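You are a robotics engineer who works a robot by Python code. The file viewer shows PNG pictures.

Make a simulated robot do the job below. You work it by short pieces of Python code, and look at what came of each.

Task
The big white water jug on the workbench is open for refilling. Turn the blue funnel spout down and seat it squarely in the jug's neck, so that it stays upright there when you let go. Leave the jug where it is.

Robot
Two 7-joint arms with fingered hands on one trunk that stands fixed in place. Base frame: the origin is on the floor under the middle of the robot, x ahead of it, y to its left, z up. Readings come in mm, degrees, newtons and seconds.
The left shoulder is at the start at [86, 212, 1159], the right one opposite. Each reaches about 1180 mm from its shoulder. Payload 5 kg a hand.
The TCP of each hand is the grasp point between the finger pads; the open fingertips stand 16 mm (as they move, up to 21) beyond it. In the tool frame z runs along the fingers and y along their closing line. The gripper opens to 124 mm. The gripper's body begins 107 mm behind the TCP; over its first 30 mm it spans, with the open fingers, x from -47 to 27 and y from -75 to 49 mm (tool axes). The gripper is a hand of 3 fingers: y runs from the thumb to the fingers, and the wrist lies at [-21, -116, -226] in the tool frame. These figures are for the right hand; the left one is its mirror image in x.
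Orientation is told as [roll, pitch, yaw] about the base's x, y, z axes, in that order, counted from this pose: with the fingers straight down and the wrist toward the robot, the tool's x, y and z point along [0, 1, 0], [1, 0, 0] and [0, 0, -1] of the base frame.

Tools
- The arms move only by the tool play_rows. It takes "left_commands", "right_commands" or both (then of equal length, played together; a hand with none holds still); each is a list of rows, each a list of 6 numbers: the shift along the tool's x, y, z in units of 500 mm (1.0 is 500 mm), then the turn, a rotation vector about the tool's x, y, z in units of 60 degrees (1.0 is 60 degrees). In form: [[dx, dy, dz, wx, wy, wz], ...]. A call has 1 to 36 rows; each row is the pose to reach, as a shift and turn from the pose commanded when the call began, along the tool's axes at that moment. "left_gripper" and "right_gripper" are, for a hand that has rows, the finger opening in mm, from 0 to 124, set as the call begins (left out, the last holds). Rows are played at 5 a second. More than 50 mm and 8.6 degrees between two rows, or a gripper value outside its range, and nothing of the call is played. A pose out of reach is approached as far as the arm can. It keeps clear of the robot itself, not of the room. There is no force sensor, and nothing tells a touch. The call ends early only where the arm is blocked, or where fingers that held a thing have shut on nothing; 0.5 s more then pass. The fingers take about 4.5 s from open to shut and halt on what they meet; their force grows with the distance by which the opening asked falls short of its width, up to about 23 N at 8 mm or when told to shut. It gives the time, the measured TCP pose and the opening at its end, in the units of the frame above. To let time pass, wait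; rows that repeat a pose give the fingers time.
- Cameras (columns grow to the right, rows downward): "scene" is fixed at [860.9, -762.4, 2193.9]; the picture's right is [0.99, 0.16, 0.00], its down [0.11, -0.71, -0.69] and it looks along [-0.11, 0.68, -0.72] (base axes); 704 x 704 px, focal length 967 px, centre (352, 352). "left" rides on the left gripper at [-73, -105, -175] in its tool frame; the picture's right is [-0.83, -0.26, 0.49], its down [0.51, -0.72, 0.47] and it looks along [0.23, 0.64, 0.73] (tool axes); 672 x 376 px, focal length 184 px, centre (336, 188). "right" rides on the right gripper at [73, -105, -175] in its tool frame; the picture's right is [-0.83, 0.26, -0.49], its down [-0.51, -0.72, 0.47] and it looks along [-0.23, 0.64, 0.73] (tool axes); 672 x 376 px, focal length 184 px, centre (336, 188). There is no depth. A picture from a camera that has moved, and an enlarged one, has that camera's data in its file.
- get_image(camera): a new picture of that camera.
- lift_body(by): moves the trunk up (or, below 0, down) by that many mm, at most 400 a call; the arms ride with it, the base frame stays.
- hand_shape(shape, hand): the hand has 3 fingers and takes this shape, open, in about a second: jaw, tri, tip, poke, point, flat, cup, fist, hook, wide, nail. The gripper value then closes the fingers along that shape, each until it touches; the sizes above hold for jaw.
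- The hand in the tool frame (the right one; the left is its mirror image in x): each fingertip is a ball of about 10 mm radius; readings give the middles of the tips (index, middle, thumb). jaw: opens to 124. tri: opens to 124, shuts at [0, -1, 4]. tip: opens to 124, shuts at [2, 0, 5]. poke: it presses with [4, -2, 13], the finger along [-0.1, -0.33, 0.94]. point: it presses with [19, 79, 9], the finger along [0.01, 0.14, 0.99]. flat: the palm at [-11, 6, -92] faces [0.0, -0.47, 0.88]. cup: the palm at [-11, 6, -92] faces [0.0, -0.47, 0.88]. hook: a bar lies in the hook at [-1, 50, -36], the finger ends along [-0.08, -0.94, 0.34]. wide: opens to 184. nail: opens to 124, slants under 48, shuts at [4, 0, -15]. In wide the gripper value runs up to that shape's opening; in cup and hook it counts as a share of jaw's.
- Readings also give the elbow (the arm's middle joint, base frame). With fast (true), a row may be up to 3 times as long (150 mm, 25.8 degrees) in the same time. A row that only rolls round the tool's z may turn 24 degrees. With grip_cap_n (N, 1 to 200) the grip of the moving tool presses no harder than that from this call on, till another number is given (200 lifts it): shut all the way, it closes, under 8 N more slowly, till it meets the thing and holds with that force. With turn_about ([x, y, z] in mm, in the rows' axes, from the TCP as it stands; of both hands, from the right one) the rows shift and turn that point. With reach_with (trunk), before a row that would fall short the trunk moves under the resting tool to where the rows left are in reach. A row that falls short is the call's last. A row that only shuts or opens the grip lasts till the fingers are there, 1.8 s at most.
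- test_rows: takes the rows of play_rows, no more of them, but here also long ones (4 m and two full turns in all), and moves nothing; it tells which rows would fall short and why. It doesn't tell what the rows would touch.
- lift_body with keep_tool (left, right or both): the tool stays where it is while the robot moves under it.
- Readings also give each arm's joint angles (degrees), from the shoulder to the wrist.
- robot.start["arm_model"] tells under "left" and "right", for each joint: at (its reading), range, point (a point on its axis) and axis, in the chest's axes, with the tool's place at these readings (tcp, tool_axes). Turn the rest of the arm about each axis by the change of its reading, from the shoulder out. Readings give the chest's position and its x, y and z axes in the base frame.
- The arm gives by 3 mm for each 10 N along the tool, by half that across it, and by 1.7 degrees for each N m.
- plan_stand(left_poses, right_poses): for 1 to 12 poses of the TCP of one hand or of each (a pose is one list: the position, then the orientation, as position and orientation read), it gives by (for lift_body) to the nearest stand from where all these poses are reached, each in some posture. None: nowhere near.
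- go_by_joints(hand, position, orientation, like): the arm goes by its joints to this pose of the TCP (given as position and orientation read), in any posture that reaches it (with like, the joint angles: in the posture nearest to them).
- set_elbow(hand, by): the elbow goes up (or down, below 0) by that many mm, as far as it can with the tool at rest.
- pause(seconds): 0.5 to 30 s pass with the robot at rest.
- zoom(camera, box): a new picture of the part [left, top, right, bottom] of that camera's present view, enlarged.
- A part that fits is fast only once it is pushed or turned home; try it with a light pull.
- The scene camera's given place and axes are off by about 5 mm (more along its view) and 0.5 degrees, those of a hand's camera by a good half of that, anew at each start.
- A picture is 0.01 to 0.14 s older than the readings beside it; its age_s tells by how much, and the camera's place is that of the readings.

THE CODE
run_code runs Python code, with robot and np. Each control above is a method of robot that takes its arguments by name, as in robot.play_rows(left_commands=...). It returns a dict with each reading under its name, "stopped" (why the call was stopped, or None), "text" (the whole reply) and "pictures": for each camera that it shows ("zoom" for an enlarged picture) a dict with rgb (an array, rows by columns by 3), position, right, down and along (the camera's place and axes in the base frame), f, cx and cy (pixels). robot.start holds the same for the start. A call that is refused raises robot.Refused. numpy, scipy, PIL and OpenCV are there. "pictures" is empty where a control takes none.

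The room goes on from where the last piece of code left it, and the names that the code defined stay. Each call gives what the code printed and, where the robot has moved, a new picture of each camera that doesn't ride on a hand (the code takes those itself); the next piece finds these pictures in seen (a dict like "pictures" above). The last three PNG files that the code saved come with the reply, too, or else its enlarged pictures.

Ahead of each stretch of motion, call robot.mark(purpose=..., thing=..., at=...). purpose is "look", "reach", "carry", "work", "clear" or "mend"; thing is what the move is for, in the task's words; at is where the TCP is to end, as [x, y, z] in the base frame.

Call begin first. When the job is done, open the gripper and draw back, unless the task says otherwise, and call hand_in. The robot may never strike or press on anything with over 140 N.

Request:
begin()

```text
The code runs in /workdir/runs/start0.
clock: 0.0
left_position: [588.1, 316.2, 1449.0]
left_orientation: [0.0, -0.1, 0.0]
left_grip_width: 123.8
left_shape: jaw
left_fingertips: [[-9.3, 71.4, 3.9], [16.0, 70.6, 5.0], [0.7, -71.6, 2.1]]
left_joint angles: [29.0, 131.3, 42.1, 98.5, 119.3, -80.1, 33.9]
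left_elbow: [132.2, 555.1, 1491.7]
right_position: [552.2, -236.5, 1463.0]
right_orientation: [0.0, 0.0, 0.1]
right_grip_width: 123.8
right_shape: jaw
right_fingertips: [[8.8, 71.9, 3.9], [-16.3, 72.5, 5.3], [-0.2, -72.1, 2.6]]
right_joint angles: [28.7, 135.1, 48.6, 101.8, -58.4, 82.0, -137.9]
right_elbow: [135.0, -532.3, 1514.3]
trunk travel left (down, up): [-352.0, 211.0]
chest position: [68.8, -0.7, 1170.1]
chest axes: [[0.8438, -0.0002, -0.5367], [0.0002, 1.0, 0.0], [0.5367, -0.0001, 0.8438]]
at 0 s; pictures: scene
```

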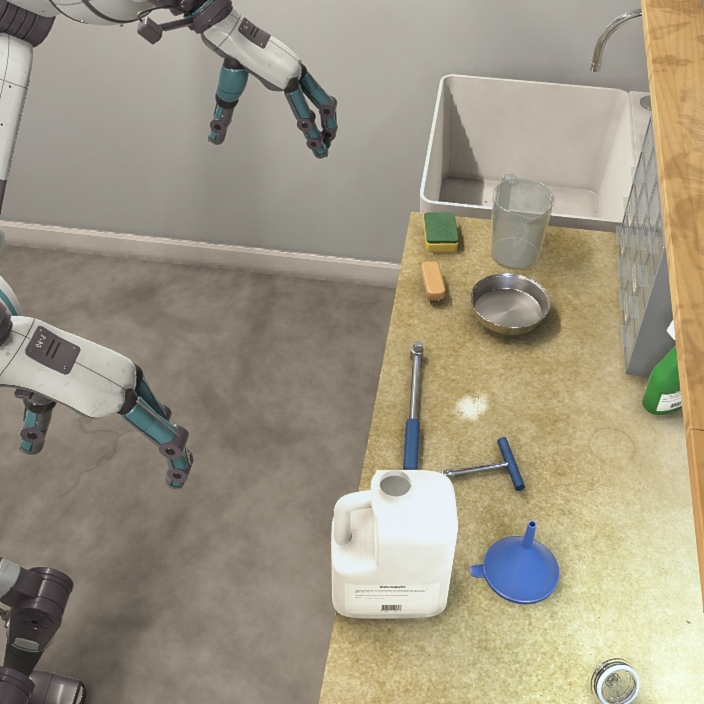

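```python
from PIL import Image
print(robot.start.keys())
print(robot.start['arm_model'])
s=robot.start['pictures']['scene']
for k in s:
    if k!='rgb': print(k,s[k])
z=robot.zoom(camera='scene',box=[320,440,580,700])
z1=z['pictures']['zoom']
print({k:v for k,v in z1.items() if k!='rgb'})
Image.fromarray(z1['rgb']).save('z1.png')
for c in ['left','right']:
    p=robot.get_image(camera=c)['pictures'][c]
    globals()['p0'+c]=p
    print({k:v for k,v in p.items() if k!='rgb'})
    Image.fromarray(p['rgb']).resize((1344,752),Image.LANCZOS).save(c+'.png')
```

```text
dict_keys(['stopped', 'text', 'clock', 'left_position', 'left_orientation', 'left_grip_width', 'left_shape', 'left_fingertips', 'left_joint angles', 'left_elbow', 'right_position', 'right_orientation', 'right_grip_width', 'right_shape', 'right_fingertips', 'right_joint angles', 'right_elbow', 'trunk travel left (down, up)', 'chest position', 'chest axes', 'pictures', 'arm_model'])
{'left': {'at': [29.0, 131.29, 42.15, 98.55, 119.26, -80.13, 33.92], 'range': [[-66.0, 170.0], [-23.0, 147.0], [-147.0, 147.0], [2.0, 144.0], [-164.0, 164.0], [-115.0, 115.0], [-172.0, 172.0]], 'point': [[20.0, 127.9, 0.0], [20.0, 211.7, 0.0], [-25.9, 319.6, 82.8], [-118.6, 555.3, 304.9], [-64.6, 501.9, 429.4], [69.7, 336.9, 641.3], [121.2, 336.9, 622.0]], 'axis': [[0.0, -1.0, 0.0], [0.8746, 0.0, 0.4848], [0.3199, -0.7513, -0.5772], [0.857, 0.4893, -0.1619], [-0.4471, 0.5496, -0.7058], [-0.1952, -0.8299, -0.5226], [-0.9367, -0.0002, 0.3503]], 'slides': [False, False, False, False, False, False, False], 'tcp': [288.5, 315.6, 513.3], 'tool_axes': [[-0.0003, 1.0, -0.0001], [0.8434, 0.0003, 0.5373], [0.5373, 0.0, -0.8434]]}, 'right': {'at': [28.69, 135.06, 48.56, 101.75, -58.42, 81.97, -137.93], 'range': [[-66.0, 170.0], [-23.0, 147.0],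 [-147.0, 147.0], [2.0, 144.0], [-164.0, 164.0], [-115.0, 115.0], [-172.0, 172.0]], 'point': [[20.0, -128.0, 0.0], [20.0, -211.7, 0.0], [-28.8, -313.1, 89.1], [-130.9, -530.6, 325.2], [-85.5, -457.8, 443.1], [31.3, -258.6, 635.0], [82.8, -258.6, 615.7]], 'axis': [[0.0, -1.0, 0.0], [-0.8772, 0.0, -0.4801], [-0.3399, -0.7063, 0.621], [-0.882, 0.4685, 0.0502], [0.3888, 0.6634, 0.6393], [-0.2351, 0.7424, -0.6274], [0.9364, -0.0001, -0.3509]], 'slides': [False, False, False, False, False, False, False], 'tcp': [250.0, -237.2, 506.9], 'tool_axes': [[0.0001, 1.0, 0.0001], [0.8438, -0.0001, 0.5367], [0.5367, 0.0, -0.8438]]}}
position [ 860.9 -762.4 2193.9]
right [0.9875 0.1573 0.    ]
down [ 0.1134 -0.7116 -0.6934]
along [-0.1091  0.6848 -0.7205]
f 967.1
cx 352.0
cy 352.0
age_s 0.122
{'position': array([ 860.9, -762.4, 2193.9]), 'right': array([0.9875, 0.1573, 0.    ]), 'down': array([ 0.1134, -0.7116, -0.6934]), 'along': array([-0.1091,  0.6848, -0.7205]), 'f': 2618.6, 'cx': 86.6, 'cy': -238.3, 'age_s': 0.122}
{'position': array([ 484.8,  242.3, 1624.1]), 'right': array([-0.262 , -0.8299, -0.4925]), 'down': array([-0.7216,  0.5073, -0.471 ]), 'along': array([ 0.6407,  0.2319, -0.7319]), 'f': 184.4, 'cx': 336.0, 'cy': 188.0, 'age_s': 0.108}
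{'position': array([ 446. , -164.3, 1639.3]), 'right': array([ 0.2615, -0.8297,  0.4931]), 'down': array([-0.7214, -0.5073, -0.4713]), 'along': array([ 0.6412, -0.2325, -0.7313]), 'f': 184.4, 'cx': 336.0, 'cy': 188.0, 'age_s': 0.118}
at 0 s; pictures: z1.png, left.png, right.png
```

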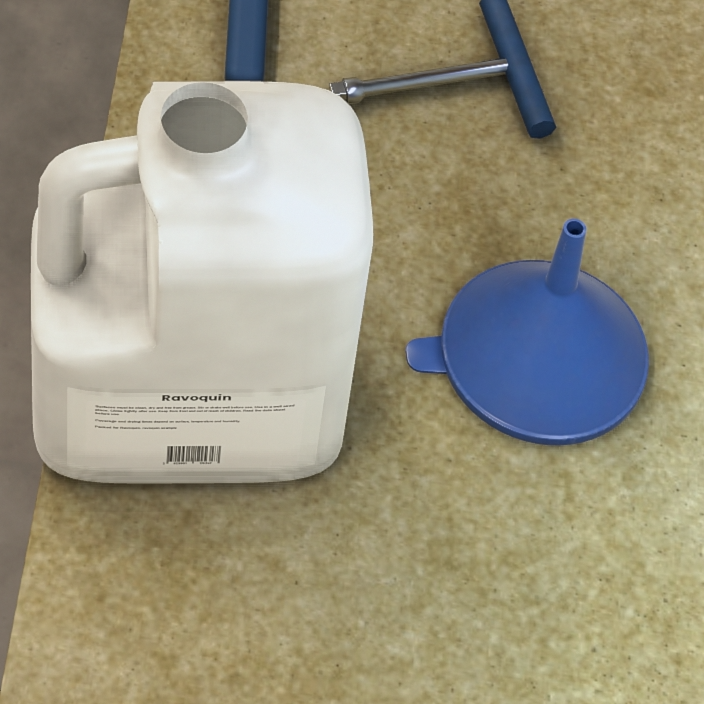

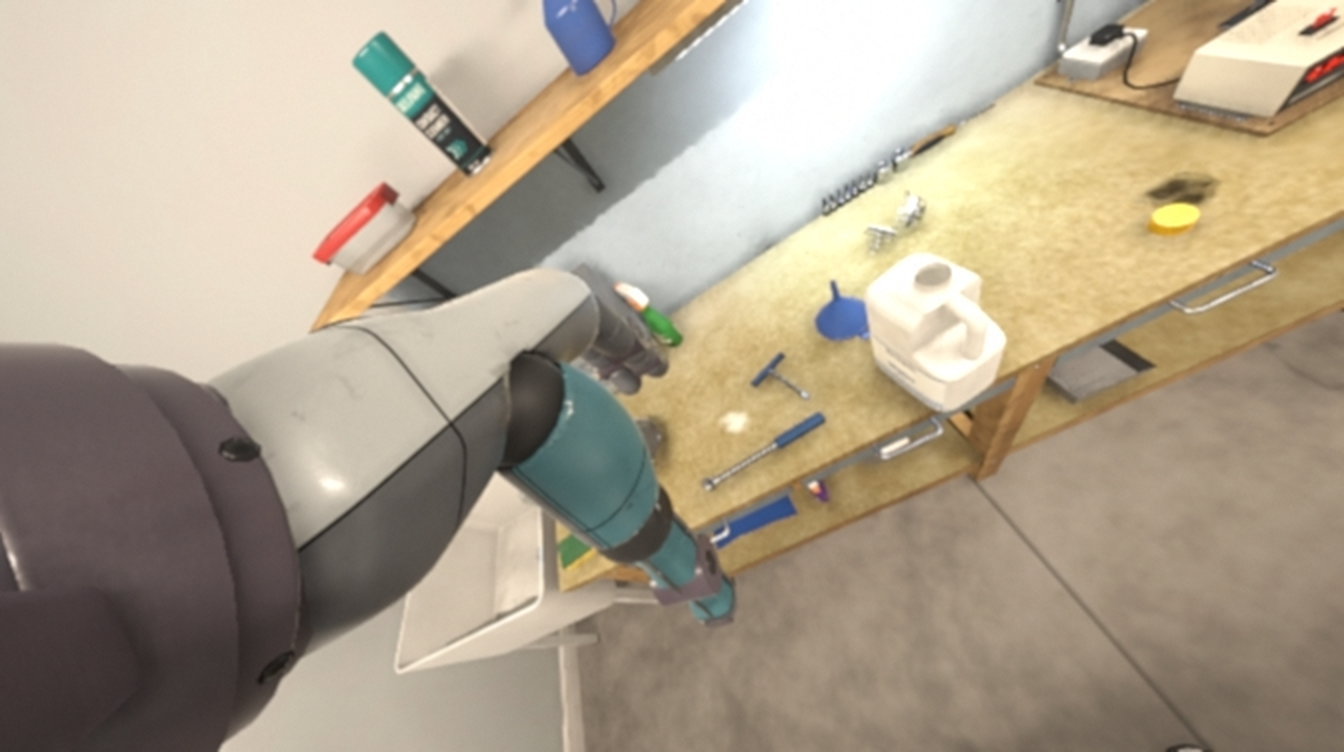

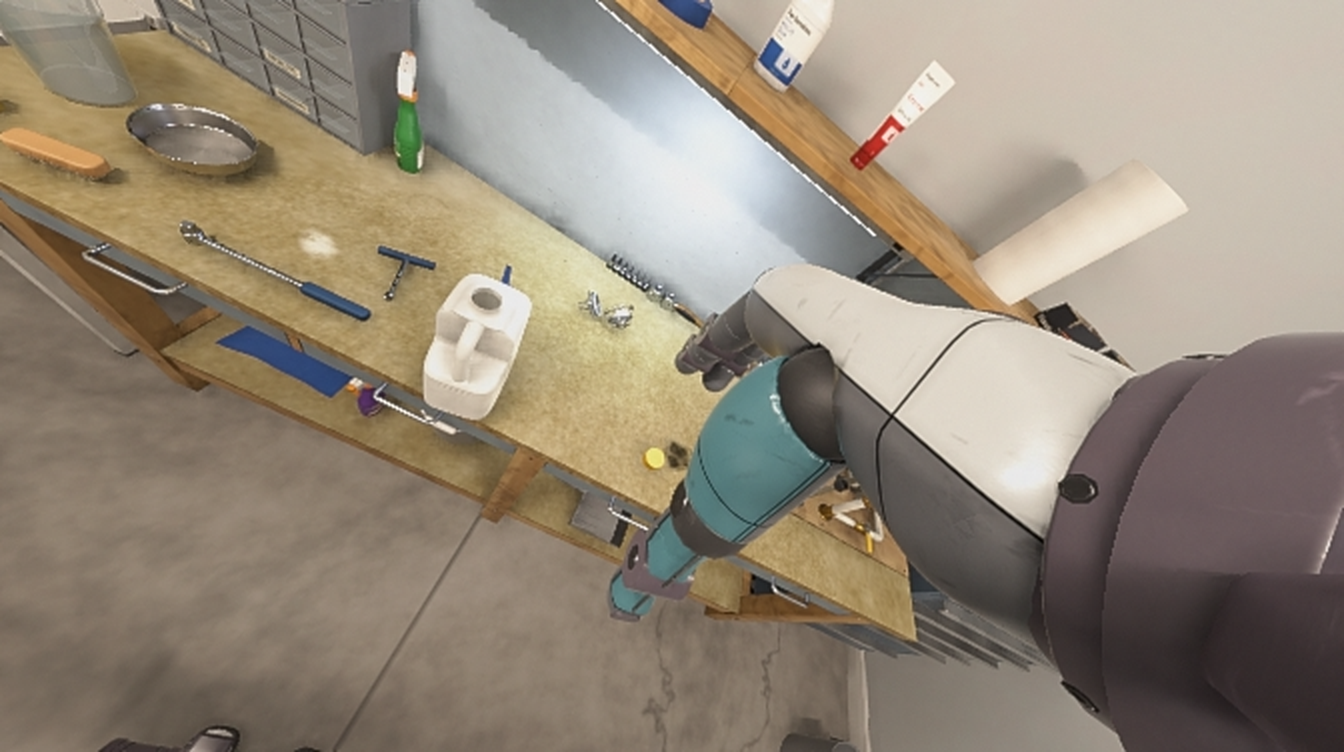

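```python
def zoom(cam,box,name=None):
    p=robot.zoom(camera=cam,box=box)['pictures']['zoom']
    if name: Image.fromarray(p['rgb']).save(name+'.png')
    print(name,p['rgb'].shape,p['f'],p['cx'],p['cy'])
    return p
def ray(p,u,v):
    d=np.array(p['along'])+np.array(p['right'])*(u-p['cx'])/p['f']+np.array(p['down'])*(v-p['cy'])/p['f']
    return np.array(p['position'],float),d/np.linalg.norm(d)
def proj(p,X):
    X=np.atleast_2d(X)-np.array(p['position'])
    z=X@np.array(p['along'])
    return np.stack([p['cx']+p['f']*(X@np.array(p['right']))/z,p['cy']+p['f']*(X@np.array(p['down']))/z],-1)
def tri(*obs):
    A=np.zeros((3,3));b=np.zeros(3)
    R=[ray(*o) for o in obs]
    for o,d in R:
        M=np.eye(3)-np.outer(d,d);A+=M;b+=M@o
    X=np.linalg.solve(A,b)
    return X,[round(float(np.linalg.norm(np.cross(X-o,d))),1) for o,d in R]
def onz(p,u,v,z):
    o,d=ray(p,u,v);return o+d*(z-o[2])/d[2]
zs=zoom('scene',[455,500,575,620],'zs')
zl=zoom('left',[395,110,515,215],'zl')
zr=zoom('right',[180,115,300,220],'zr')
```

```text
zs (704, 704, 3) 5673.7 -604.3 -868.3
zl (376, 672, 3) 660.5 -90.1 279.3
zr (376, 672, 3) 660.5 679.8 261.4
at 0 s; pictures: zs.png, zl.png, zr.png
```

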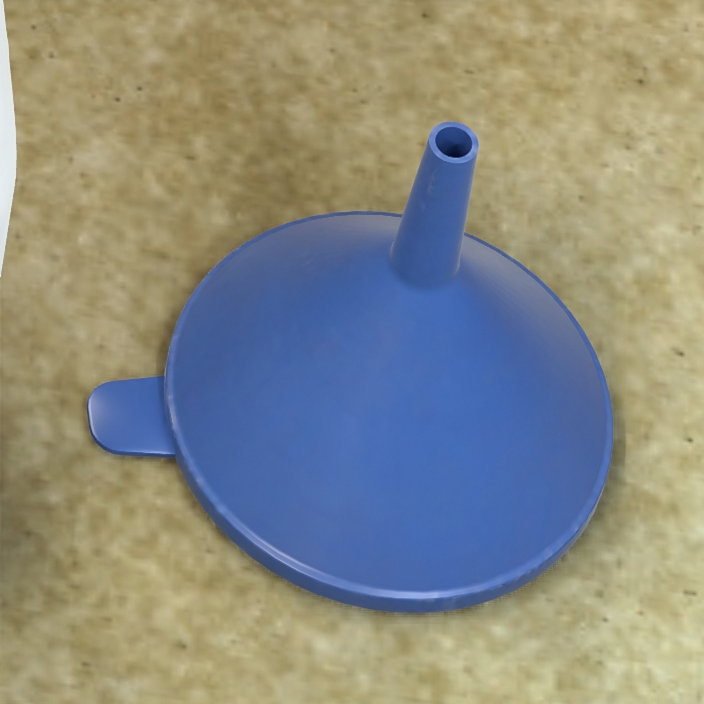

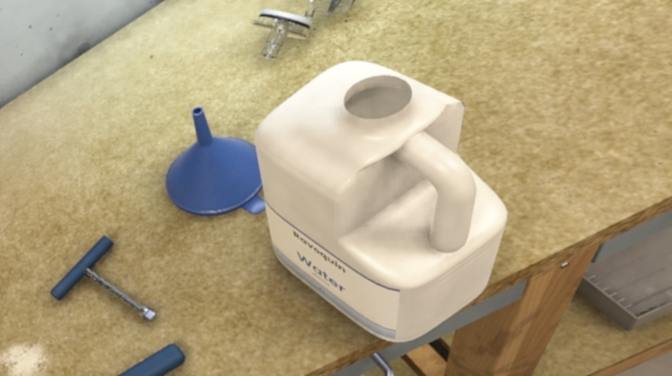

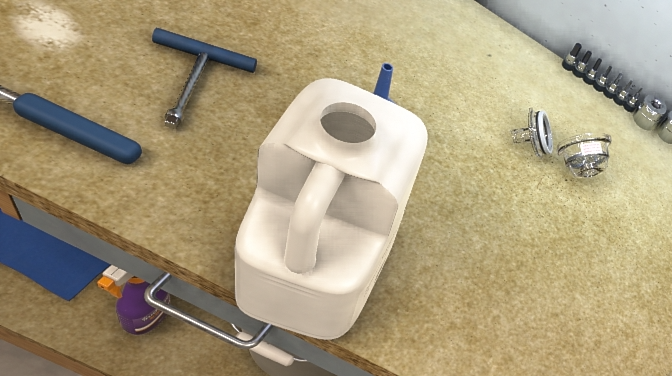

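```python
print('tip',tri((zs,453.5,142),(zl,197.5,111),(zr,387,67)))
print('neck',tri((z1,204.5,118),(zl,378,97),(zr,348,123)))
print('Twrench end',tri((z1,338,90),(zl,150,314),(zr,171,121)))
print('Twrench h end',tri((z1,542,129),(zl,108,241),(zr,255,66)))
print('tab',tri((zs,110,417),(zl,258,208)))
zs2=zoom('scene',[335,440,455,560],'zs2')
zl2=zoom('left',[400,130,460,180],'zl2')
zr2=zoom('right',[215,125,275,175],'zr2')
```

```text
tip (array([ 996.61253314,   51.66466447, 1028.2468511 ]), [4.6, 4.1, 4.4])
neck (array([ 803.05474467,   -4.25564885, 1158.91660921]), [5.1, 4.1, 3.5])
Twrench end (array([865.77285593, 205.37516207, 917.77321339]), [5.4, 4.8, 4.3])
Twrench h end (array([988.52909356, 198.7688343 , 913.37244413]), [4.9, 4.8, 5.9])
tab (array([925.0803689 ,  40.68994335, 902.66195434]), [4.9, 4.9])
zs2 (704, 704, 3) 5673.7 99.7 -516.3
zl2 (376, 672, 3) 1387.0 -370.9 436.2
zr2 (376, 672, 3) 1387.0 1020.3 473.8
at 0 s; pictures: zs2.png, zl2.png, zr2.png
```

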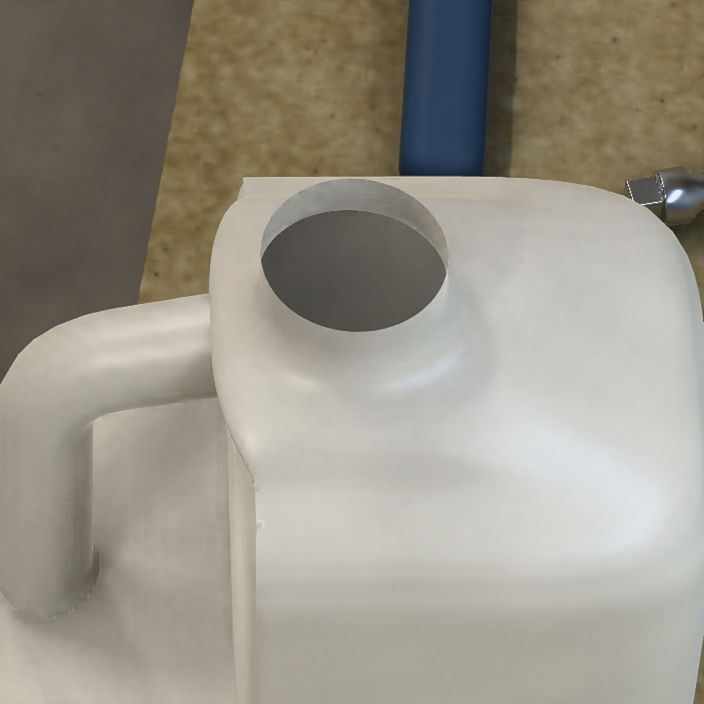

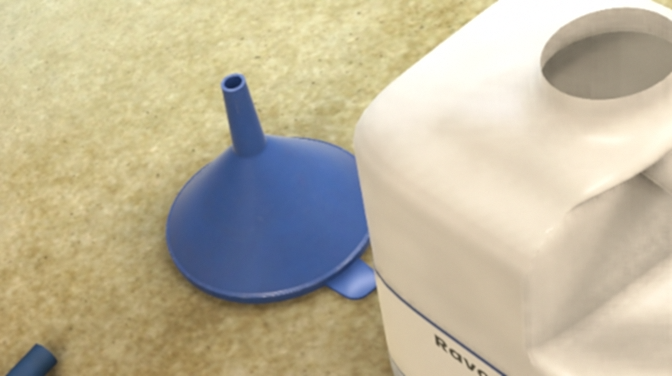

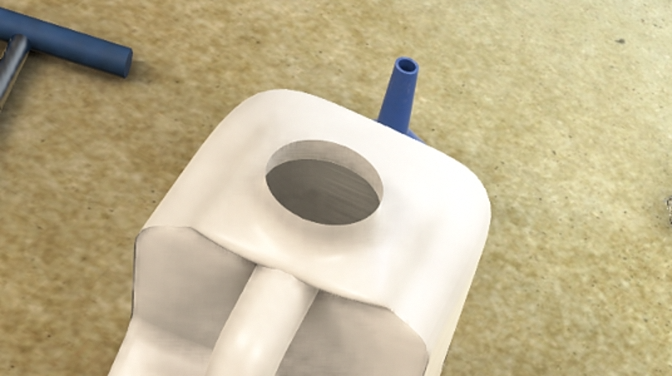

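```python
import cv2
from scipy.optimize import least_squares
from scipy.spatial.transform import Rotation as Rot
from PIL import ImageDraw
def bluemask(rgb):
    a=rgb.astype(int)
    return ((a[...,2]-a[...,0]>12)&(a[...,2]-a[...,1]>8)).astype(np.uint8)
def circ(c,r,ax=(0,0,1),n=120):
    ax=np.array(ax,float);ax/=np.linalg.norm(ax)
    e1=np.cross(ax,[0,1,0.01]);e1/=np.linalg.norm(e1);e2=np.cross(ax,e1)
    t=np.linspace(0,2*np.pi,n)
    return np.array(c)+r*(np.outer(np.cos(t),e1)+np.outer(np.sin(t),e2))
def fitcirc(p,pts,z):
    P=np.array([onz(p,u,v,z)[:2] for u,v in pts])
    r=least_squares(lambda q:np.linalg.norm(P-q[:2],axis=1)-q[2],[*P.mean(0),30])
    return r.x,np.abs(r.fun).max()
m=bluemask(zs['rgb'])
cs,_=cv2.findContours(m,cv2.RETR_EXTERNAL,cv2.CHAIN_APPROX_NONE)
c=max(cs,key=len)[:,0]
low=[q for q in c if q[1]>490]
up=[q for q in c if (q[1]<340 and q[0]<390) or (q[0]>480 and 230<q[1]<370)]
for zt in (900,905):
    b,e=fitcirc(zs,low,zt);print('bottom',zt,b,e)
    for h in (4,6,8,10): print(h,fitcirc(zs,up,zt+h))
    for h in (115,120,125,130): print(h,onz(zs,453.5,142,zt+h))
    for h in (65,70,75,80): print(h,onz(zs,425,261,zt+h))
print('neck',fitcirc(zs2,[(260,255),(448,258),(355,179),(357,332),(290,198),(420,312),(425,203),(287,308)],1159))
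for u,v in [(365,130),(372,240),(160,255),(152,85)]: print('jug top',onz(z1,u,v,1125))
for u,v in [(340,455),(310,480),(80,482),(40,460)]: print('jug bot',onz(z1,u,v,905))
a=zoom('scene',[190,10,360,180],'hl')
b=zoom('scene',[0,300,210,510],'hr')
```

```text
bottom 900 [992.02486218  51.01152064  57.14097003] 0.22392730762786783
4 (array([991.93981705,  52.65060659,  57.55066949]), np.float64(0.1875571774856013))
6 (array([991.73663879,  51.38686428,  57.46143673]), np.float64(0.18726636852348122))
8 (array([991.53346054,  50.12312196,  57.37220397]), np.float64(0.1869755596575473))
10 (array([991.33028228,  48.85937965,  57.2829712 ]), np.float64(0.18668475066716894))
115 [ 993.88201126   58.12818272 1015.        ]
120 [ 993.31800239   54.64812426 1020.        ]
125 [ 992.75399352   51.1680658  1025.        ]
130 [ 992.18998465   47.68800735 1030.        ]
65 [993.47797255  55.94423684 965.        ]
70 [992.93855529  52.61465657 970.        ]
75 [992.39913804  49.28507631 975.        ]
80 [991.85972079  45.95549605 980.        ]
bottom 905 [991.51815817  47.86826567  56.92016096] 0.22306198854541748
4 (array([991.43187141,  49.4912508 ,  57.32758758]), np.float64(0.1868301552104441))
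6 (array([991.22869315,  48.22750849,  57.23835482]), np.float64(0.18653934633604763))
8 (array([991.02551489,  46.96376617,  57.14912206]), np.float64(0.1862485375701013))
10 (array([990.82233663,  45.70002386,  57.0598893 ]), np.float64(0.18595772858054715))
115 [ 993.31800239   54.64812426 1020.        ]
120 [ 992.75399352   51.1680658  1025.        ]
125 [ 992.18998465   47.68800735 1030.        ]
130 [ 991.62597578   44.20794889 1035.        ]
65 [992.93855529  52.61465657 970.        ]
70 [992.39913804  49.28507631 975.        ]
75 [991.85972079  45.95549605 980.        ]
80 [991.32030353  42.62591579 985.        ]
neck (array([798.22751985,  -6.27402691,  21.14664385]), np.float64(0.4908049273029498))
jug top [ 876.36701038   23.49007119 1125.        ]
jug top [ 885.17646754  -40.71753342 1125.        ]
jug top [ 785.475754    -65.19796974 1125.        ]
jug top [ 767.50151196   34.35619481 1125.        ]
jug bot [884.39942929 -33.01526875 905.        ]
jug bot [869.74938505 -50.48266617 905.        ]
jug bot [747.18355092 -71.20752036 905.        ]
jug bot [723.62213541 -61.67012634 905.        ]
hl (704, 704, 3) 4005.0 670.9 1416.3
hr (704, 704, 3) 3242.1 1180.0 174.3
at 0 s; pictures: hl.png, hr.png
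```

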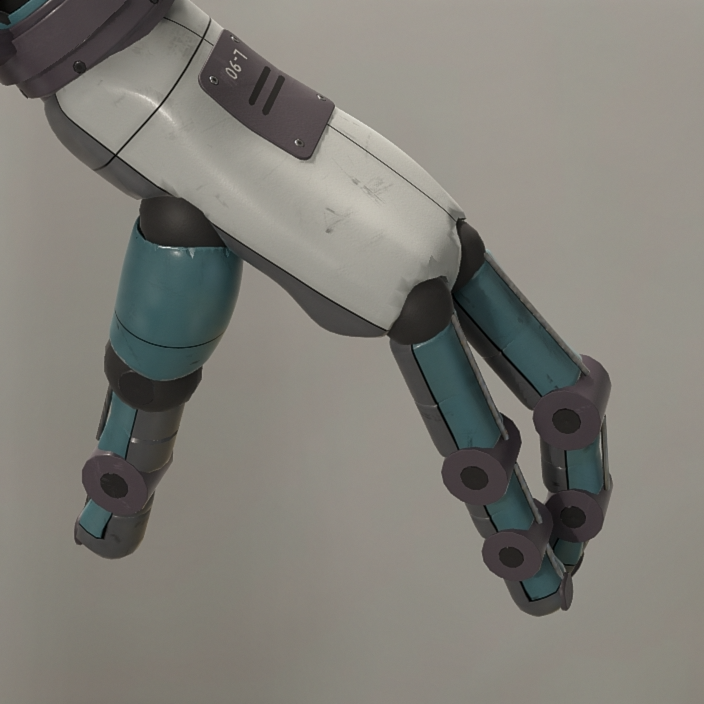

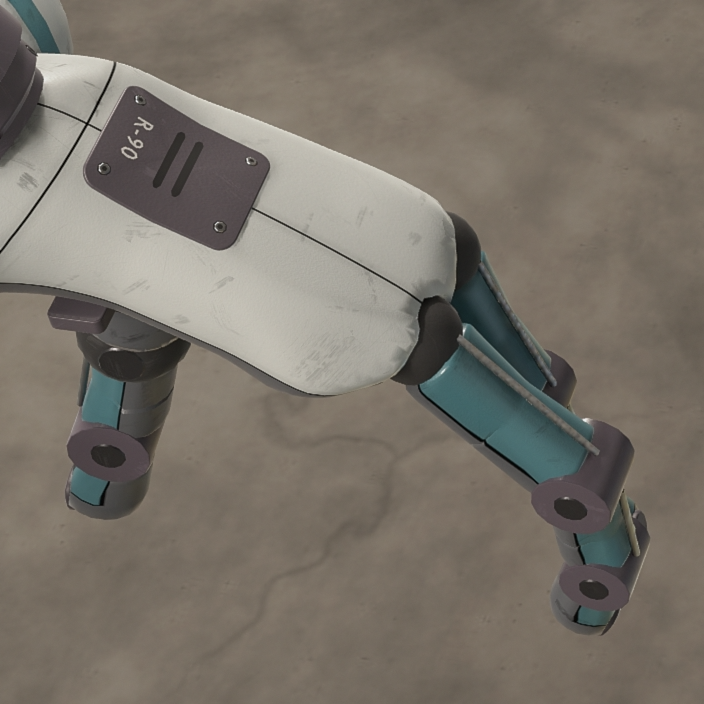

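```python
R0=np.array([[0,1,0],[1,0,0],[0,0,-1.]]).T
def ori2R(o): return Rot.from_euler('xyz',o,degrees=True).as_matrix()@R0
def R2ori(R): return Rot.from_matrix(R@R0.T).as_euler('xyz',degrees=True)
def rv(ax,deg):
    ax=np.array(ax,float);return Rot.from_rotvec(ax/np.linalg.norm(ax)*np.radians(deg)).as_matrix()
def pose(r,h): return np.array(r[h+'_position'],float),ori2R(r[h+'_orientation'])
def torows(P0,poses):
    p0,Q0=P0;out=[];prev=np.zeros(3)
    for p,Q in poses:
        w=Rot.from_matrix(Q0.T@Q).as_rotvec()
        n=np.linalg.norm(w)
        if n>1e-6:
            w2=w-2*np.pi*w/n
            if np.linalg.norm(w2-prev)<np.linalg.norm(w-prev): w=w2
        prev=w
        out.append([float(x) for x in (*(Q0.T@(p-p0)/500),*(np.degrees(w)/60))])
    return out
st=robot.start
cmd={h:pose(st,h) for h in ('left','right')}
def Rgrasp(a,tilt):
    a=np.radians(a);z=np.array([np.sin(a),-np.cos(a),0]);x=np.array([0,0,-1.]);y=np.cross(z,x)
    R=np.stack([x,y,z],1)
    return R@rv([0,1,0],tilt)
AM=st['arm_model']
def fk(h,q,r=st):
    m=AM[h];R=np.eye(3);t=np.zeros(3);pts=[]
    for i in range(7):
        p=np.array(m['point'][i]);Ri=rv(m['axis'][i],q[i]-m['at'][i])
        pts.append(R@p+t)
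        t=R@(p-Ri@p)+t;R=R@Ri
    C=np.array(r['chest axes']).T;c=np.array(r['chest position'])
    return C@(R@np.array(m['tcp'])+t)+c,C@R@np.array(m['tool_axes']).T,[C@p+c for p in pts]
def ik(h,p,Q,q0,r=st):
    rg=np.array(AM[h]['range'])
    def f(q):
        a,B,_=fk(h,q,r)
        return np.r_[a-p,300*Rot.from_matrix(B@Q.T).as_rotvec(),0.02*(q-q0)]
    s=least_squares(f,np.clip(q0,rg[:,0]+.1,rg[:,1]-.1),bounds=(rg[:,0],rg[:,1]))
    return s.x,np.linalg.norm(s.fun[:6])
def slerp(A,B,s): return A@Rot.from_rotvec(Rot.from_matrix(A.T@B).as_rotvec()*s).as_matrix()
print(fk('left',st['left_joint angles'])[0])
Rg=Rgrasp(10,10);print(Rg,R2ori(Rg))
G=np.array([996,55,1003.]);Pre=G-Rg[:,2]*90+[0,0,15]
f=Rg@np.array([0,.602,.799]);f[2]=0
H=np.array([870,120,1235.])
path=[(cmd['left'][0]*(1-s)+Pre*s,slerp(cmd['left'][1],Rg,s)) for s in np.linspace(0,1,7)[1:]]+[(G,Rg),(G+[0,10,80],Rg)]
for sg in (1,-1):
    pa=path+[((G+[0,10,80])*(1-s)+H*s,rv(f,sg*180*s)@Rg) for s in np.linspace(0,1,9)[1:]]
    q=np.array(st['left_joint angles'])
    print('sign',sg,'mid tool x',pa[-5][1][:,0].round(2),'mid z',pa[-5][1][:,2].round(2))
    for p,Q in pa:
        q,e=ik('left',p,Q,q);pts=fk('left',q)[2];print(p.round(),q.round(),round(e,1),pts[3].round(),pts[5].round())
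    print(robot.test_rows(left_commands=torows(cmd['left'],pa))['text'])
# shelf edge
def plane(p,a,b):
    o,d1=ray(p,*a);_,d2=ray(p,*b);n=np.cross(d1,d2);return n/np.linalg.norm(n),o
n1,o1=plane(st['pictures']['scene'],(641,0),(700,580));n2,o2=plane(p0right,(300,0),(447,124))
for y in (0,200): print('shelf',np.linalg.solve([n1,n2,[0,1,0]],[n1@o1,n2@o2,y]))
```

```text
[ 588.05794682  315.02177685 1448.42231278]
[[-0.03015369  0.98480775  0.17101007]
 [ 0.17101007  0.17364818 -0.96984631]
 [-0.98480775  0.         -0.17364818]] [-80.   0.  10.]
sign 1 mid tool x [0.56 0.82 0.11] mid z [ 0.69 -0.4  -0.6 ]
[ 654.  287. 1380.] [ 22. 128.  41. 102. 120. -66.  42.] 0.0 [ 170.  575. 1460.] [ 532.  357. 1592.]
[ 719.  258. 1311.] [ 13. 125.  40. 103. 120. -51.  47.] 0.0 [ 211.  588. 1428.] [ 591.  371. 1499.]
[ 784.  229. 1241.] [  1. 125.  41. 102. 122. -34.  50.] 0.0 [ 261.  592. 1393.] [ 650.  379. 1396.]
[ 850.  200. 1172.] [-16. 125.  48.  98. 128. -20.  46.] 0.0 [ 322.  589. 1337.] [ 709.  378. 1286.]
[ 915.  171. 1103.] [-42. 126.  69.  90. 138. -12.  34.] 0.0 [ 384.  581. 1228.] [ 768.  367. 1170.]
[ 981.  142. 1034.] [-66. 133.  91.  78. 164. -12.   4.] 3.7 [ 433.  539. 1108.] [ 827.  344. 1056.]
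[ 996.   55. 1003.] [-66. 140.  88.  76. 164.  -5.   4.] 9.4 [ 472.  490. 1101.] [ 842.  255. 1032.]
[ 996.   65. 1083.] [-59. 139.  85.  78. 164.  -6.  10.] 0.0 [ 469.  500. 1149.] [ 843.  267. 1101.]
[ 980.   72. 1102.] [-52. 137.  79.  83. 155.  -1.   1.] 0.0 [ 456.  514. 1187.] [ 820.  266. 1136.]
[ 964.   79. 1121.] [-44. 135.  70.  88. 148.   6.  -9.] 0.0 [ 442.  523. 1233.] [ 794.  262. 1166.]
[ 949.   86. 1140.] [-35. 135.  61.  94. 143.  13. -21.] 0.0 [ 427.  525. 1282.] [ 765.  255. 1189.]
[ 933.   92. 1159.] [-27. 136.  52.  99. 140.  20. -35.] 0.0 [ 411.  522. 1326.] [ 737.  248. 1204.]
[ 917.   99. 1178.] [-20. 137.  45. 103. 137.  27. -50.] 0.0 [ 395.  516. 1363.] [ 710.  243. 1213.]
[ 902.  106. 1197.] [-15. 139.  38. 107. 132.  32. -65.] 0.0 [ 381.  508. 1394.] [ 687.  242. 1216.]
[ 886.  113. 1216.] [-10. 141.  33. 110. 128.  37. -81.] 0.0 [ 367.  499. 1420.] [ 669.  246. 1217.]
[ 870.  120. 1235.] [ -6. 142.  27. 112. 122.  41. -96.] 0.0 [ 355.  490. 1442.] [ 656.  256. 1217.]
left hand would fall short: row 7 (row 7: joint 1, 5 at its end (1 is at the shoulder); short by 14.0 mm and 1.0 degrees; another posture of the arm reaches the last pose; with reach_with the robot looks for a place from which the rows are in reach)
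left fingertips at the last pose, as now bent (base frame): [[869.0, 48.0, 1226.0], [865.0, 49.0, 1250.0], [878.0, 191.0, 1234.0]]
sign -1 mid tool x [-0.77 -0.63 -0.11] mid z [ 0.46 -0.66  0.6 ]
[ 654.  287. 1380.] [ 22. 128.  41. 102. 120. -66.  42.] 0.0 [ 170.  575. 1460.] [ 532.  357. 1592.]
[ 719.  258. 1311.] [ 13. 125.  40. 103. 120. -51.  47.] 0.0 [ 211.  588. 1428.] [ 591.  371. 1499.]
[ 784.  229. 1241.] [  1. 125.  41. 102. 122. -34.  50.] 0.0 [ 261.  592. 1393.] [ 650.  379. 1396.]
[ 850.  200. 1172.] [-16. 125.  48.  98. 128. -20.  46.] 0.0 [ 322.  589. 1337.] [ 709.  378. 1286.]
[ 915.  171. 1103.] [-42. 126.  69.  90. 138. -12.  34.] 0.0 [ 384.  581. 1228.] [ 768.  367. 1170.]
[ 981.  142. 1034.] [-66. 133.  91.  78. 164. -12.   4.] 3.7 [ 433.  539. 1108.] [ 827.  344. 1056.]
[ 996.   55. 1003.] [-66. 140.  88.  76. 164.  -5.   4.] 9.4 [ 472.  490. 1101.] [ 842.  255. 1032.]
[ 996.   65. 1083.] [-59. 139.  85.  78. 164.  -6.  10.] 0.0 [ 469.  500. 1149.] [ 843.  267. 1101.]
[ 980.   72. 1102.] [-60. 137.  87.  81. 164.  -9.  31.] 0.0 [ 457.  514. 1142.] [ 829.  277. 1101.]
[ 964.   79. 1121.] [-62. 134.  90.  84. 164. -10.  52.] 0.0 [ 445.  528. 1130.] [ 811.  281. 1102.]
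[ 949.   86. 1140.] [-65. 132.  94.  89. 164.  -9.  72.] 0.0 [ 431.  542. 1118.] [ 788.  280. 1105.]
[ 933.   92. 1159.] [-66. 130.  97.  94. 164.  -7.  95.] 2.8 [ 418.  555. 1114.] [ 761.  275. 1117.]
[ 917.   99. 1178.] [-66. 128.  99. 100. 164.  -3. 118.] 5.1 [ 405.  566. 1117.] [ 732.  267. 1135.]
[ 902.  106. 1197.] [-66. 126. 100. 104. 146.   2. 158.] 0.2 [ 395.  576. 1120.] [ 705.  261. 1152.]
[ 886.  113. 1216.] [-61. 124.  98. 109. 161.   8. 169.] 0.0 [ 385.  586. 1144.] [ 678.  256. 1182.]
[ 870.  120. 1235.] [-66. 125. 103. 112. 164.  15. 172.] 74.7 [ 387.  583. 1123.] [ 659.  238. 1182.]
left hand would fall short: row 7, 16 (row 7: joint 1, 5 at its end (1 is at the shoulder); short by 14.0 mm and 1.0 degrees; another posture of the arm reaches the last pose; with reach_with the robot looks for a place from which the rows are in reach)
left fingertips at the last pose, as now bent (base frame): [[869.0, 48.0, 1226.0], [865.0, 49.0, 1250.0], [878.0, 191.0, 1234.0]]
shelf [1083.7287874     0.         1472.54298803]
shelf [1084.05627518  200.         1471.63628852]
at 0 s; pictures: scene
```

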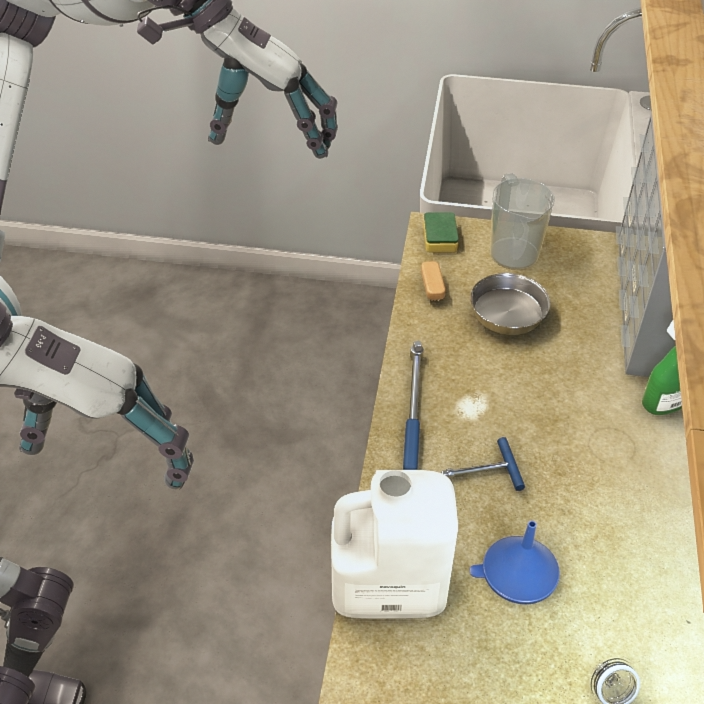

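```python
def mkpath(a,tilt,H,fa=0):
    Rg=Rgrasp(a,tilt);Pre=G-Rg[:,2]*90+[0,0,15]
    f=Rg@np.array([0,.602,.799]);f[2]=0;f=rv([0,0,1],fa)@f
    pa=[(cmd['left'][0]*(1-s)+Pre*s,slerp(cmd['left'][1],Rg,s)) for s in np.linspace(0,1,13)[1:]]+[(G,Rg),(G+[0,10,80],Rg)]
    pa+=[((G+[0,10,80])*(1-s)+H*s,rv(f,180*s)@Rg) for s in np.linspace(0,1,13)[1:]]
    return pa
for a in (-30,-20,-10,0):
  for tilt in (10,20):
    pa=mkpath(a,tilt,H)
    q=np.array(st['left_joint angles']);print('---',a,tilt)
    for i,(p,Q) in enumerate(pa):
        q,e=ik('left',p,Q,q);pts=fk('left',q)[2]
        if i in (12,19,25): print(p.round(),q.round(),round(e,1),pts[3].round(),pts[5].round())
    print(robot.test_rows(left_commands=torows(cmd['left'],pa))['text'].split('\n')[0])
```

```text
--- -30 10
[ 996.   55. 1003.] [-66. 147.  93.  54. 164. -54.  -5.] 70.1 [ 502.  441. 1099.] [ 926.  319. 1055.]
[ 933.   92. 1159.] [-65. 141. 111.  67. 158. -51. -80.] 0.0 [ 475.  489. 1119.] [ 883.  338. 1204.]
[ 870.  120. 1235.] [ -66.  130.  113.   85.  164.  -50. -168.] 24.1 [ 416.  558. 1125.] [ 794.  359. 1244.]
left hand would fall short: row 10, 11, 12, 13, 14, 15, 16, 17, 18, 24, 25, 26 (row 10: joint 2, 5 at its end (1 is at the shoulder); short by 10.0 mm and 1.0 degrees; another posture of the arm reaches the last pose; with reach_with the robot looks for a place from which the rows are in reach)
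--- -30 20
[ 996.   55. 1003.] [-64. 147.  90.  54. 162. -52.  -9.] 62.1 [ 504.  441. 1113.] [ 926.  315. 1066.]
[ 933.   92. 1159.] [-66. 136. 110.  77. 154. -36. -81.] 0.0 [ 451.  519. 1118.] [ 840.  324. 1206.]
[ 870.  120. 1235.] [ -66.  129.  114.   87.  164.  -45. -172.] 62.6 [ 414.  560. 1125.] [ 784.  350. 1249.]
left hand would fall short: row 10, 11, 12, 13, 14, 15, 16, 17, 22, 23, 24, 25, 26 (row 10: joint 2 at its end (1 is at the shoulder); short by 7.0 mm and 1.0 degrees; another posture of the arm reaches the last pose; with reach_with the robot looks for a place from which the rows are in reach)
--- -20 10
[ 996.   55. 1003.] [-66. 147.  93.  55. 164. -46.  -3.] 41.8 [ 502.  441. 1099.] [ 923.  309. 1052.]
[ 933.   92. 1159.] [-66. 136. 110.  77. 153. -35. -75.] 0.0 [ 452.  518. 1117.] [ 841.  325. 1204.]
[ 870.  120. 1235.] [ -66.  126.  111.   94.  164.  -34. -168.] 15.5 [ 392.  579. 1127.] [ 751.  342. 1234.]
left hand would fall short: row 11, 12, 13, 14, 15, 16, 25, 26 (row 11: joint 2, 5 at its end (1 is at the shoulder); short by 5.0 mm and 1.0 degrees; another posture of the arm reaches the last pose; with reach_with the robot looks for a place from which the rows are in reach)
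--- -20 20
[ 996.   55. 1003.] [-64. 147.  90.  55. 161. -45.  -6.] 31.3 [ 504.  441. 1111.] [ 923.  306. 1063.]
[ 933.   92. 1159.] [-66. 133. 109.  86. 141. -22. -68.] 0.0 [ 434.  538. 1119.] [ 801.  305. 1206.]
[ 870.  120. 1235.] [ -66.  126.  111.   96.  164.  -29. -172.] 53.2 [ 390.  581. 1127.] [ 738.  330. 1238.]
left hand would fall short: row 12, 13, 14, 15, 23, 24, 25, 26 (row 12: joint 2, 5 at its end (1 is at the shoulder); short by 53.0 mm and 6.0 degrees; another posture of the arm reaches the last pose; with reach_with the robot looks for a place from which the rows are in reach)
--- -10 10
[ 996.   55. 1003.] [-66. 147.  92.  57. 164. -38.  -1.] 23.3 [ 502.  441. 1099.] [ 917.  294. 1048.]
[ 933.   92. 1159.] [-66. 133. 108.  86. 141. -21. -62.] 0.0 [ 434.  538. 1119.] [ 802.  306. 1204.]
[ 870.  120. 1235.] [ -66.  123.  109.  101.  164.  -19. -169.] 4.0 [ 377.  591. 1128.] [ 714.  320. 1221.]
left hand would fall short: row 12, 13 (row 12: joint 1, 2, 5 at its end (1 is at the shoulder); short by 10.0 mm and 2.0 degrees; another posture of the arm reaches the last pose; with reach_with the robot looks for a place from which the rows are in reach)
--- -10 20
[ 996.   55. 1003.] [-64. 147.  90.  57. 159. -37.  -1.] 2.0 [ 504.  441. 1110.] [ 918.  291. 1060.]
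[ 933.   92. 1159.] [-55. 130.  92.  93. 120.  -5. -41.] 0.0 [ 421.  554. 1174.] [ 766.  279. 1206.]
[ 870.  120. 1235.] [-49. 123.  80. 102.  53.  25. -60.] 0.0 [ 372.  594. 1199.] [ 712.  311. 1178.]
left hand would fall short: row 13, 23, 24, 25, 26 (row 13: joint 2, 5 at its end (1 is at the shoulder); short by 11.0 mm and 0.0 degrees; another posture of the arm reaches the last pose; with reach_with the robot looks for a place from which the rows are in reach)
--- 0 10
[ 996.   55. 1003.] [-66. 143.  90.  68. 164. -21.   2.] 17.6 [ 484.  471. 1100.] [ 878.  278. 1042.]
[ 933.   92. 1159.] [-53. 130.  90.  93. 125.  -3. -38.] 0.0 [ 420.  555. 1183.] [ 767.  280. 1204.]
[ 870.  120. 1235.] [-43. 122.  78. 107.  74.  10. -72.] 0.0 [ 363.  597. 1224.] [ 682.  291. 1217.]
left hand would fall short: row 12, 13 (row 12: joint 1, 5 at its end (1 is at the shoulder); short by 9.0 mm and 2.0 degrees; another posture of the arm reaches the last pose; with reach_with the robot looks for a place from which the rows are in reach)
--- 0 20
[ 996.   55. 1003.] [-62. 143.  84.  68. 158. -21.   5.] 0.0 [ 488.  470. 1128.] [ 880.  274. 1060.]
[ 933.   92. 1159.] [-22. 139.  45.  99. 134.  23. -30.] 0.0 [ 409.  506. 1356.] [ 736.  247. 1206.]
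[ 870.  120. 1235.] [-12. 141.  28. 108. 105.  51. -91.] 0.0 [ 374.  502. 1409.] [ 681.  281. 1178.]
every row is in reach
at 0 s; pictures: scene
```

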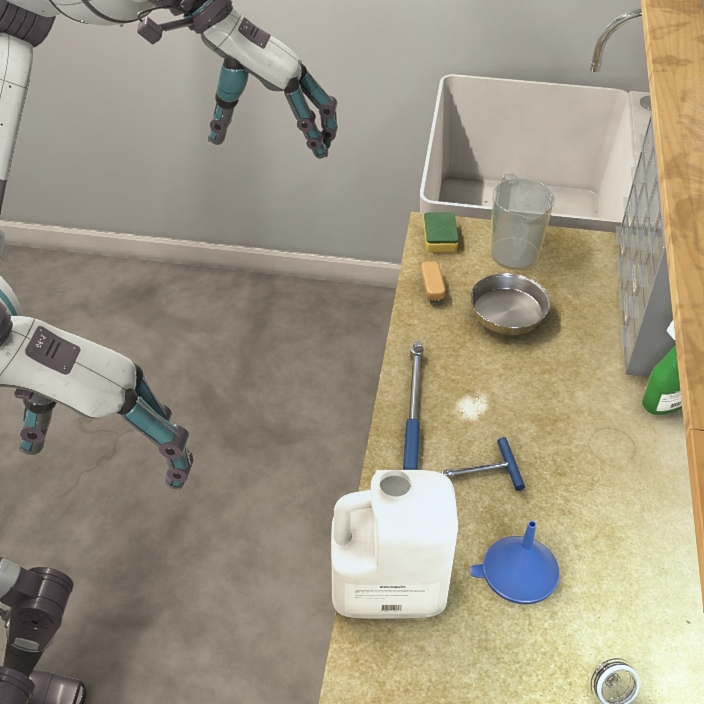

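```python
for a in (10,15,20,25,30):
  for tilt in (8,12,16):
    pa=mkpath(a,tilt,H)
    q=np.array(st['left_joint angles']);print('---',a,tilt)
    for i,(p,Q) in enumerate(pa):
        q,e=ik('left',p,Q,q);pts=fk('left',q)[2]
        if i in (12,25): print(p.round(),q.round(),round(e,1),pts[3].round(),pts[5].round())
    print(robot.test_rows(left_commands=torows(cmd['left'],pa))['text'].split('\n')[0])
for yaw in (0,20,40):
    Rr=ori2R([0,0,yaw])
    pa=[(cmd['right'][0]*(1-s)+np.array([870,120,1400.])*s,slerp(cmd['right'][1],Rr,s)) for s in np.linspace(0,1,7)[1:]]+[(np.array(p,float),Rr) for p in ([870,120,1335],[803,-4,1320],[803,-4,1215],[803,-4,1300])]
    q=np.array(st['right_joint angles']);print('--- right',yaw)
    for i,(p,Q) in enumerate(pa):
        q,e=ik('right',p,Q,q);pts=fk('right',q)[2]
        if i in (6,8): print(p.round(),q.round(),round(e,1),pts[3].round(),pts[5].round())
    print(robot.test_rows(right_commands=torows(cmd['right'],pa))['text'].split('\n')[0])
```

```text
--- 10 8
[ 996.   55. 1003.] [-66. 140.  88.  77. 164.  -5.   5.] 17.4 [ 472.  490. 1101.] [ 840.  254. 1033.]
[ 870.  120. 1235.] [ -7. 140.  30. 112. 122.  37. -96.] 0.0 [ 351.  504. 1432.] [ 656.  257. 1225.]
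left hand would fall short: row 12, 13 (row 12: joint 1, 5 at its end (1 is at the shoulder); short by 12.0 mm and 2.0 degrees; another posture of the arm reaches the last pose; with reach_with the robot looks for a place from which the rows are in reach)
--- 10 12
[ 996.   55. 1003.] [-66. 140.  88.  76. 164.  -6.   3.] 1.4 [ 472.  489. 1101.] [ 843.  256. 1031.]
[ 870.  120. 1235.] [ -5. 147.  22. 112. 123.  48. -94.] 0.0 [ 359.  460. 1465.] [ 655.  254. 1209.]
every row is in reach
--- 10 16
[ 996.   55. 1003.] [-63. 140.  85.  76. 142.  -6.  25.] 0.0 [ 475.  489. 1118.] [ 843.  254. 1045.]
[ 870.  120. 1235.] [ -6. 147.  23. 112. 124.  52. -99.] 0.0 [ 368.  460. 1457.] [ 656.  250. 1193.]
every row is in reach
--- 15 8
[ 996.   55. 1003.] [-46. 146.  52.  79. 107.  22.  85.] 0.0 [ 494.  456. 1217.] [ 826.  244. 1013.]
[ 870.  120. 1235.] [ -3. 147.  24. 114. 132.  43. -99.] 0.0 [ 352.  459. 1472.] [ 645.  238. 1225.]
left hand would fall short: row 12, 13 (row 12: joint 1, 5 at its end (1 is at the shoulder); short by 7.0 mm and 1.0 degrees; another posture of the arm reaches the last pose; with reach_with the robot looks for a place from which the rows are in reach)
--- 15 12
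[ 996.   55. 1003.] [-45. 146.  53.  80. 108.  18.  81.] 0.0 [ 492.  458. 1224.] [ 826.  242. 1029.]
[ 870.  120. 1235.] [  -5.  147.   24.  114.  133.   48. -103.] 0.0 [ 360.  459. 1465.] [ 645.  235. 1209.]
every row is in reach
--- 15 16
[ 996.   55. 1003.] [-42. 147.  48.  80. 111.  16.  80.] 0.0 [ 493.  449. 1248.] [ 827.  240. 1045.]
[ 870.  120. 1235.] [  -7.  147.   25.  114.  133.   52. -107.] 0.0 [ 370.  459. 1456.] [ 645.  231. 1193.]
every row is in reach
--- 20 8
[ 996.   55. 1003.] [-44. 147.  48.  83. 125.  26.  71.] 0.0 [ 496.  449. 1234.] [ 810.  228. 1013.]
[ 870.  120. 1235.] [  -4.  147.   27.  115.  143.   44. -109.] 0.0 [ 355.  458. 1470.] [ 635.  218. 1225.]
every row is in reach
--- 20 12
[ 996.   55. 1003.] [-42. 147.  48.  83. 129.  22.  65.] 0.0 [ 493.  449. 1245.] [ 810.  227. 1029.]
[ 870.  120. 1235.] [  -6.  147.   27.  116.  142.   49. -112.] 0.0 [ 365.  458. 1462.] [ 635.  215. 1209.]
every row is in reach
--- 20 16
[ 996.   55. 1003.] [-41. 147.  48.  84. 135.  19.  58.] 0.0 [ 491.  449. 1254.] [ 811.  225. 1045.]
[ 870.  120. 1235.] [  -8.  147.   27.  116.  142.   53. -116.] 0.0 [ 375.  458. 1453.] [ 636.  211. 1193.]
every row is in reach
--- 25 8
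[ 996.   55. 1003.] [-44. 147.  49.  86. 140.  29.  57.] 0.0 [ 495.  449. 1236.] [ 795.  211. 1013.]
[ 870.  120. 1235.] [  -5.  147.   30.  117.  153.   46. -119.] 0.0 [ 362.  457. 1466.] [ 628.  197. 1225.]
every row is in reach
--- 25 12
[ 996.   55. 1003.] [-66. 139.  87.  86.  -2. -18. 172.] 0.1 [ 466.  497. 1101.] [ 796.  210. 1029.]
[ 870.  120. 1235.] [ -7. 147.  30. 117. -28. -51.  59.] 0.0 [ 371.  456. 1457.] [ 628.  194. 1209.]
every row is in reach
--- 25 16
[ 996.   55. 1003.] [-66. 139.  89.  86.  13. -20. 155.] 0.0 [ 466.  497. 1102.] [ 797.  208. 1045.]
[ 870.  120. 1235.] [ -9. 147.  31. 117. -30. -55.  56.] 0.0 [ 381.  457. 1446.] [ 629.  190. 1193.]
every row is in reach
--- 30 8
[ 996.   55. 1003.] [-66. 139.  88.  88.  -0. -25. 172.] 20.1 [ 468.  496. 1101.] [ 785.  193. 1036.]
[ 870.  120. 1235.] [ -7. 147.  33. 117. -17. -50.  52.] 0.0 [ 370.  455. 1459.] [ 622.  175. 1225.]
left hand would fall short: row 12, 13 (row 12: joint 1, 7 at its end (1 is at the shoulder); short by 10.0 mm and 2.0 degrees; another posture of the arm reaches the last pose; with reach_with the robot looks for a place from which the rows are in reach)
--- 30 12
[ 996.   55. 1003.] [-66. 139.  87.  88.  -1. -26. 172.] 1.7 [ 468.  495. 1101.] [ 783.  192. 1031.]
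[ 870.  120. 1235.] [ -9. 147.  33. 117. -20. -54.  51.] 0.0 [ 380.  455. 1449.] [ 622.  173. 1209.]
every row is in reach
--- 30 16
[ 996.   55. 1003.] [-64. 139.  86.  89.   7. -27. 163.] 0.0 [ 470.  495. 1112.] [ 784.  190. 1045.]
[ 870.  120. 1235.] [-11. 147.  34. 117. -22. -58.  48.] 0.0 [ 390.  455. 1439.] [ 624.  169. 1193.]
every row is in reach
--- right 0
[ 870.  120. 1335.] [ -28.  147.   90.   94.  -99.   68. -114.] 159.3 [ 451. -443. 1368.] [ 663.  -73. 1489.]
[ 803.   -4. 1215.] [ -33.  147.   90.   97. -101.   81. -114.] 30.7 [ 467. -443. 1336.] [ 670.  -60. 1430.]
right hand would fall short: row 3, 4, 5, 6, 7, 8, 9, 10 (row 3: joint 2 at its end (1 is at the shoulder); short by 30.0 mm and 0.0 degrees; another posture of the arm reaches the last pose; with reach_with the robot looks for a place from which the rows are in reach)
--- right 20
[ 870.  120. 1335.] [ -29.  147.   90.   92.  -92.   61. -135.] 141.5 [ 454. -443. 1363.] [ 682.  -85. 1489.]
[ 803.   -4. 1215.] [ -33.  147.   90.   94.  -94.   73. -136.] 11.2 [ 469. -443. 1333.] [ 694.  -76. 1436.]
right hand would fall short: row 3, 4, 5, 6, 7, 8, 9, 10 (row 3: joint 2 at its end (1 is at the shoulder); short by 15.0 mm and 1.0 degrees; another posture of the arm reaches the last pose; with reach_with the robot looks for a place from which the rows are in reach)
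--- right 40
[ 870.  120. 1335.] [ -29.  147.   90.   89.  -81.   55. -158.] 133.9 [ 457. -443. 1358.] [ 704.  -99. 1489.]
[ 803.   -4. 1215.] [ -34.  147.   90.   89.  -82.   67. -161.] 3.1 [ 471. -443. 1328.] [ 726.  -98. 1439.]
right hand would fall short: row 4, 5, 6, 7, 8, 9, 10 (row 4: joint 2 at its end (1 is at the shoulder); short by 82.0 mm and 6.0 degrees; another posture of the arm reaches the last pose; with reach_with the robot looks for a place from which the rows are in reach)
at 0 s; pictures: scene
```

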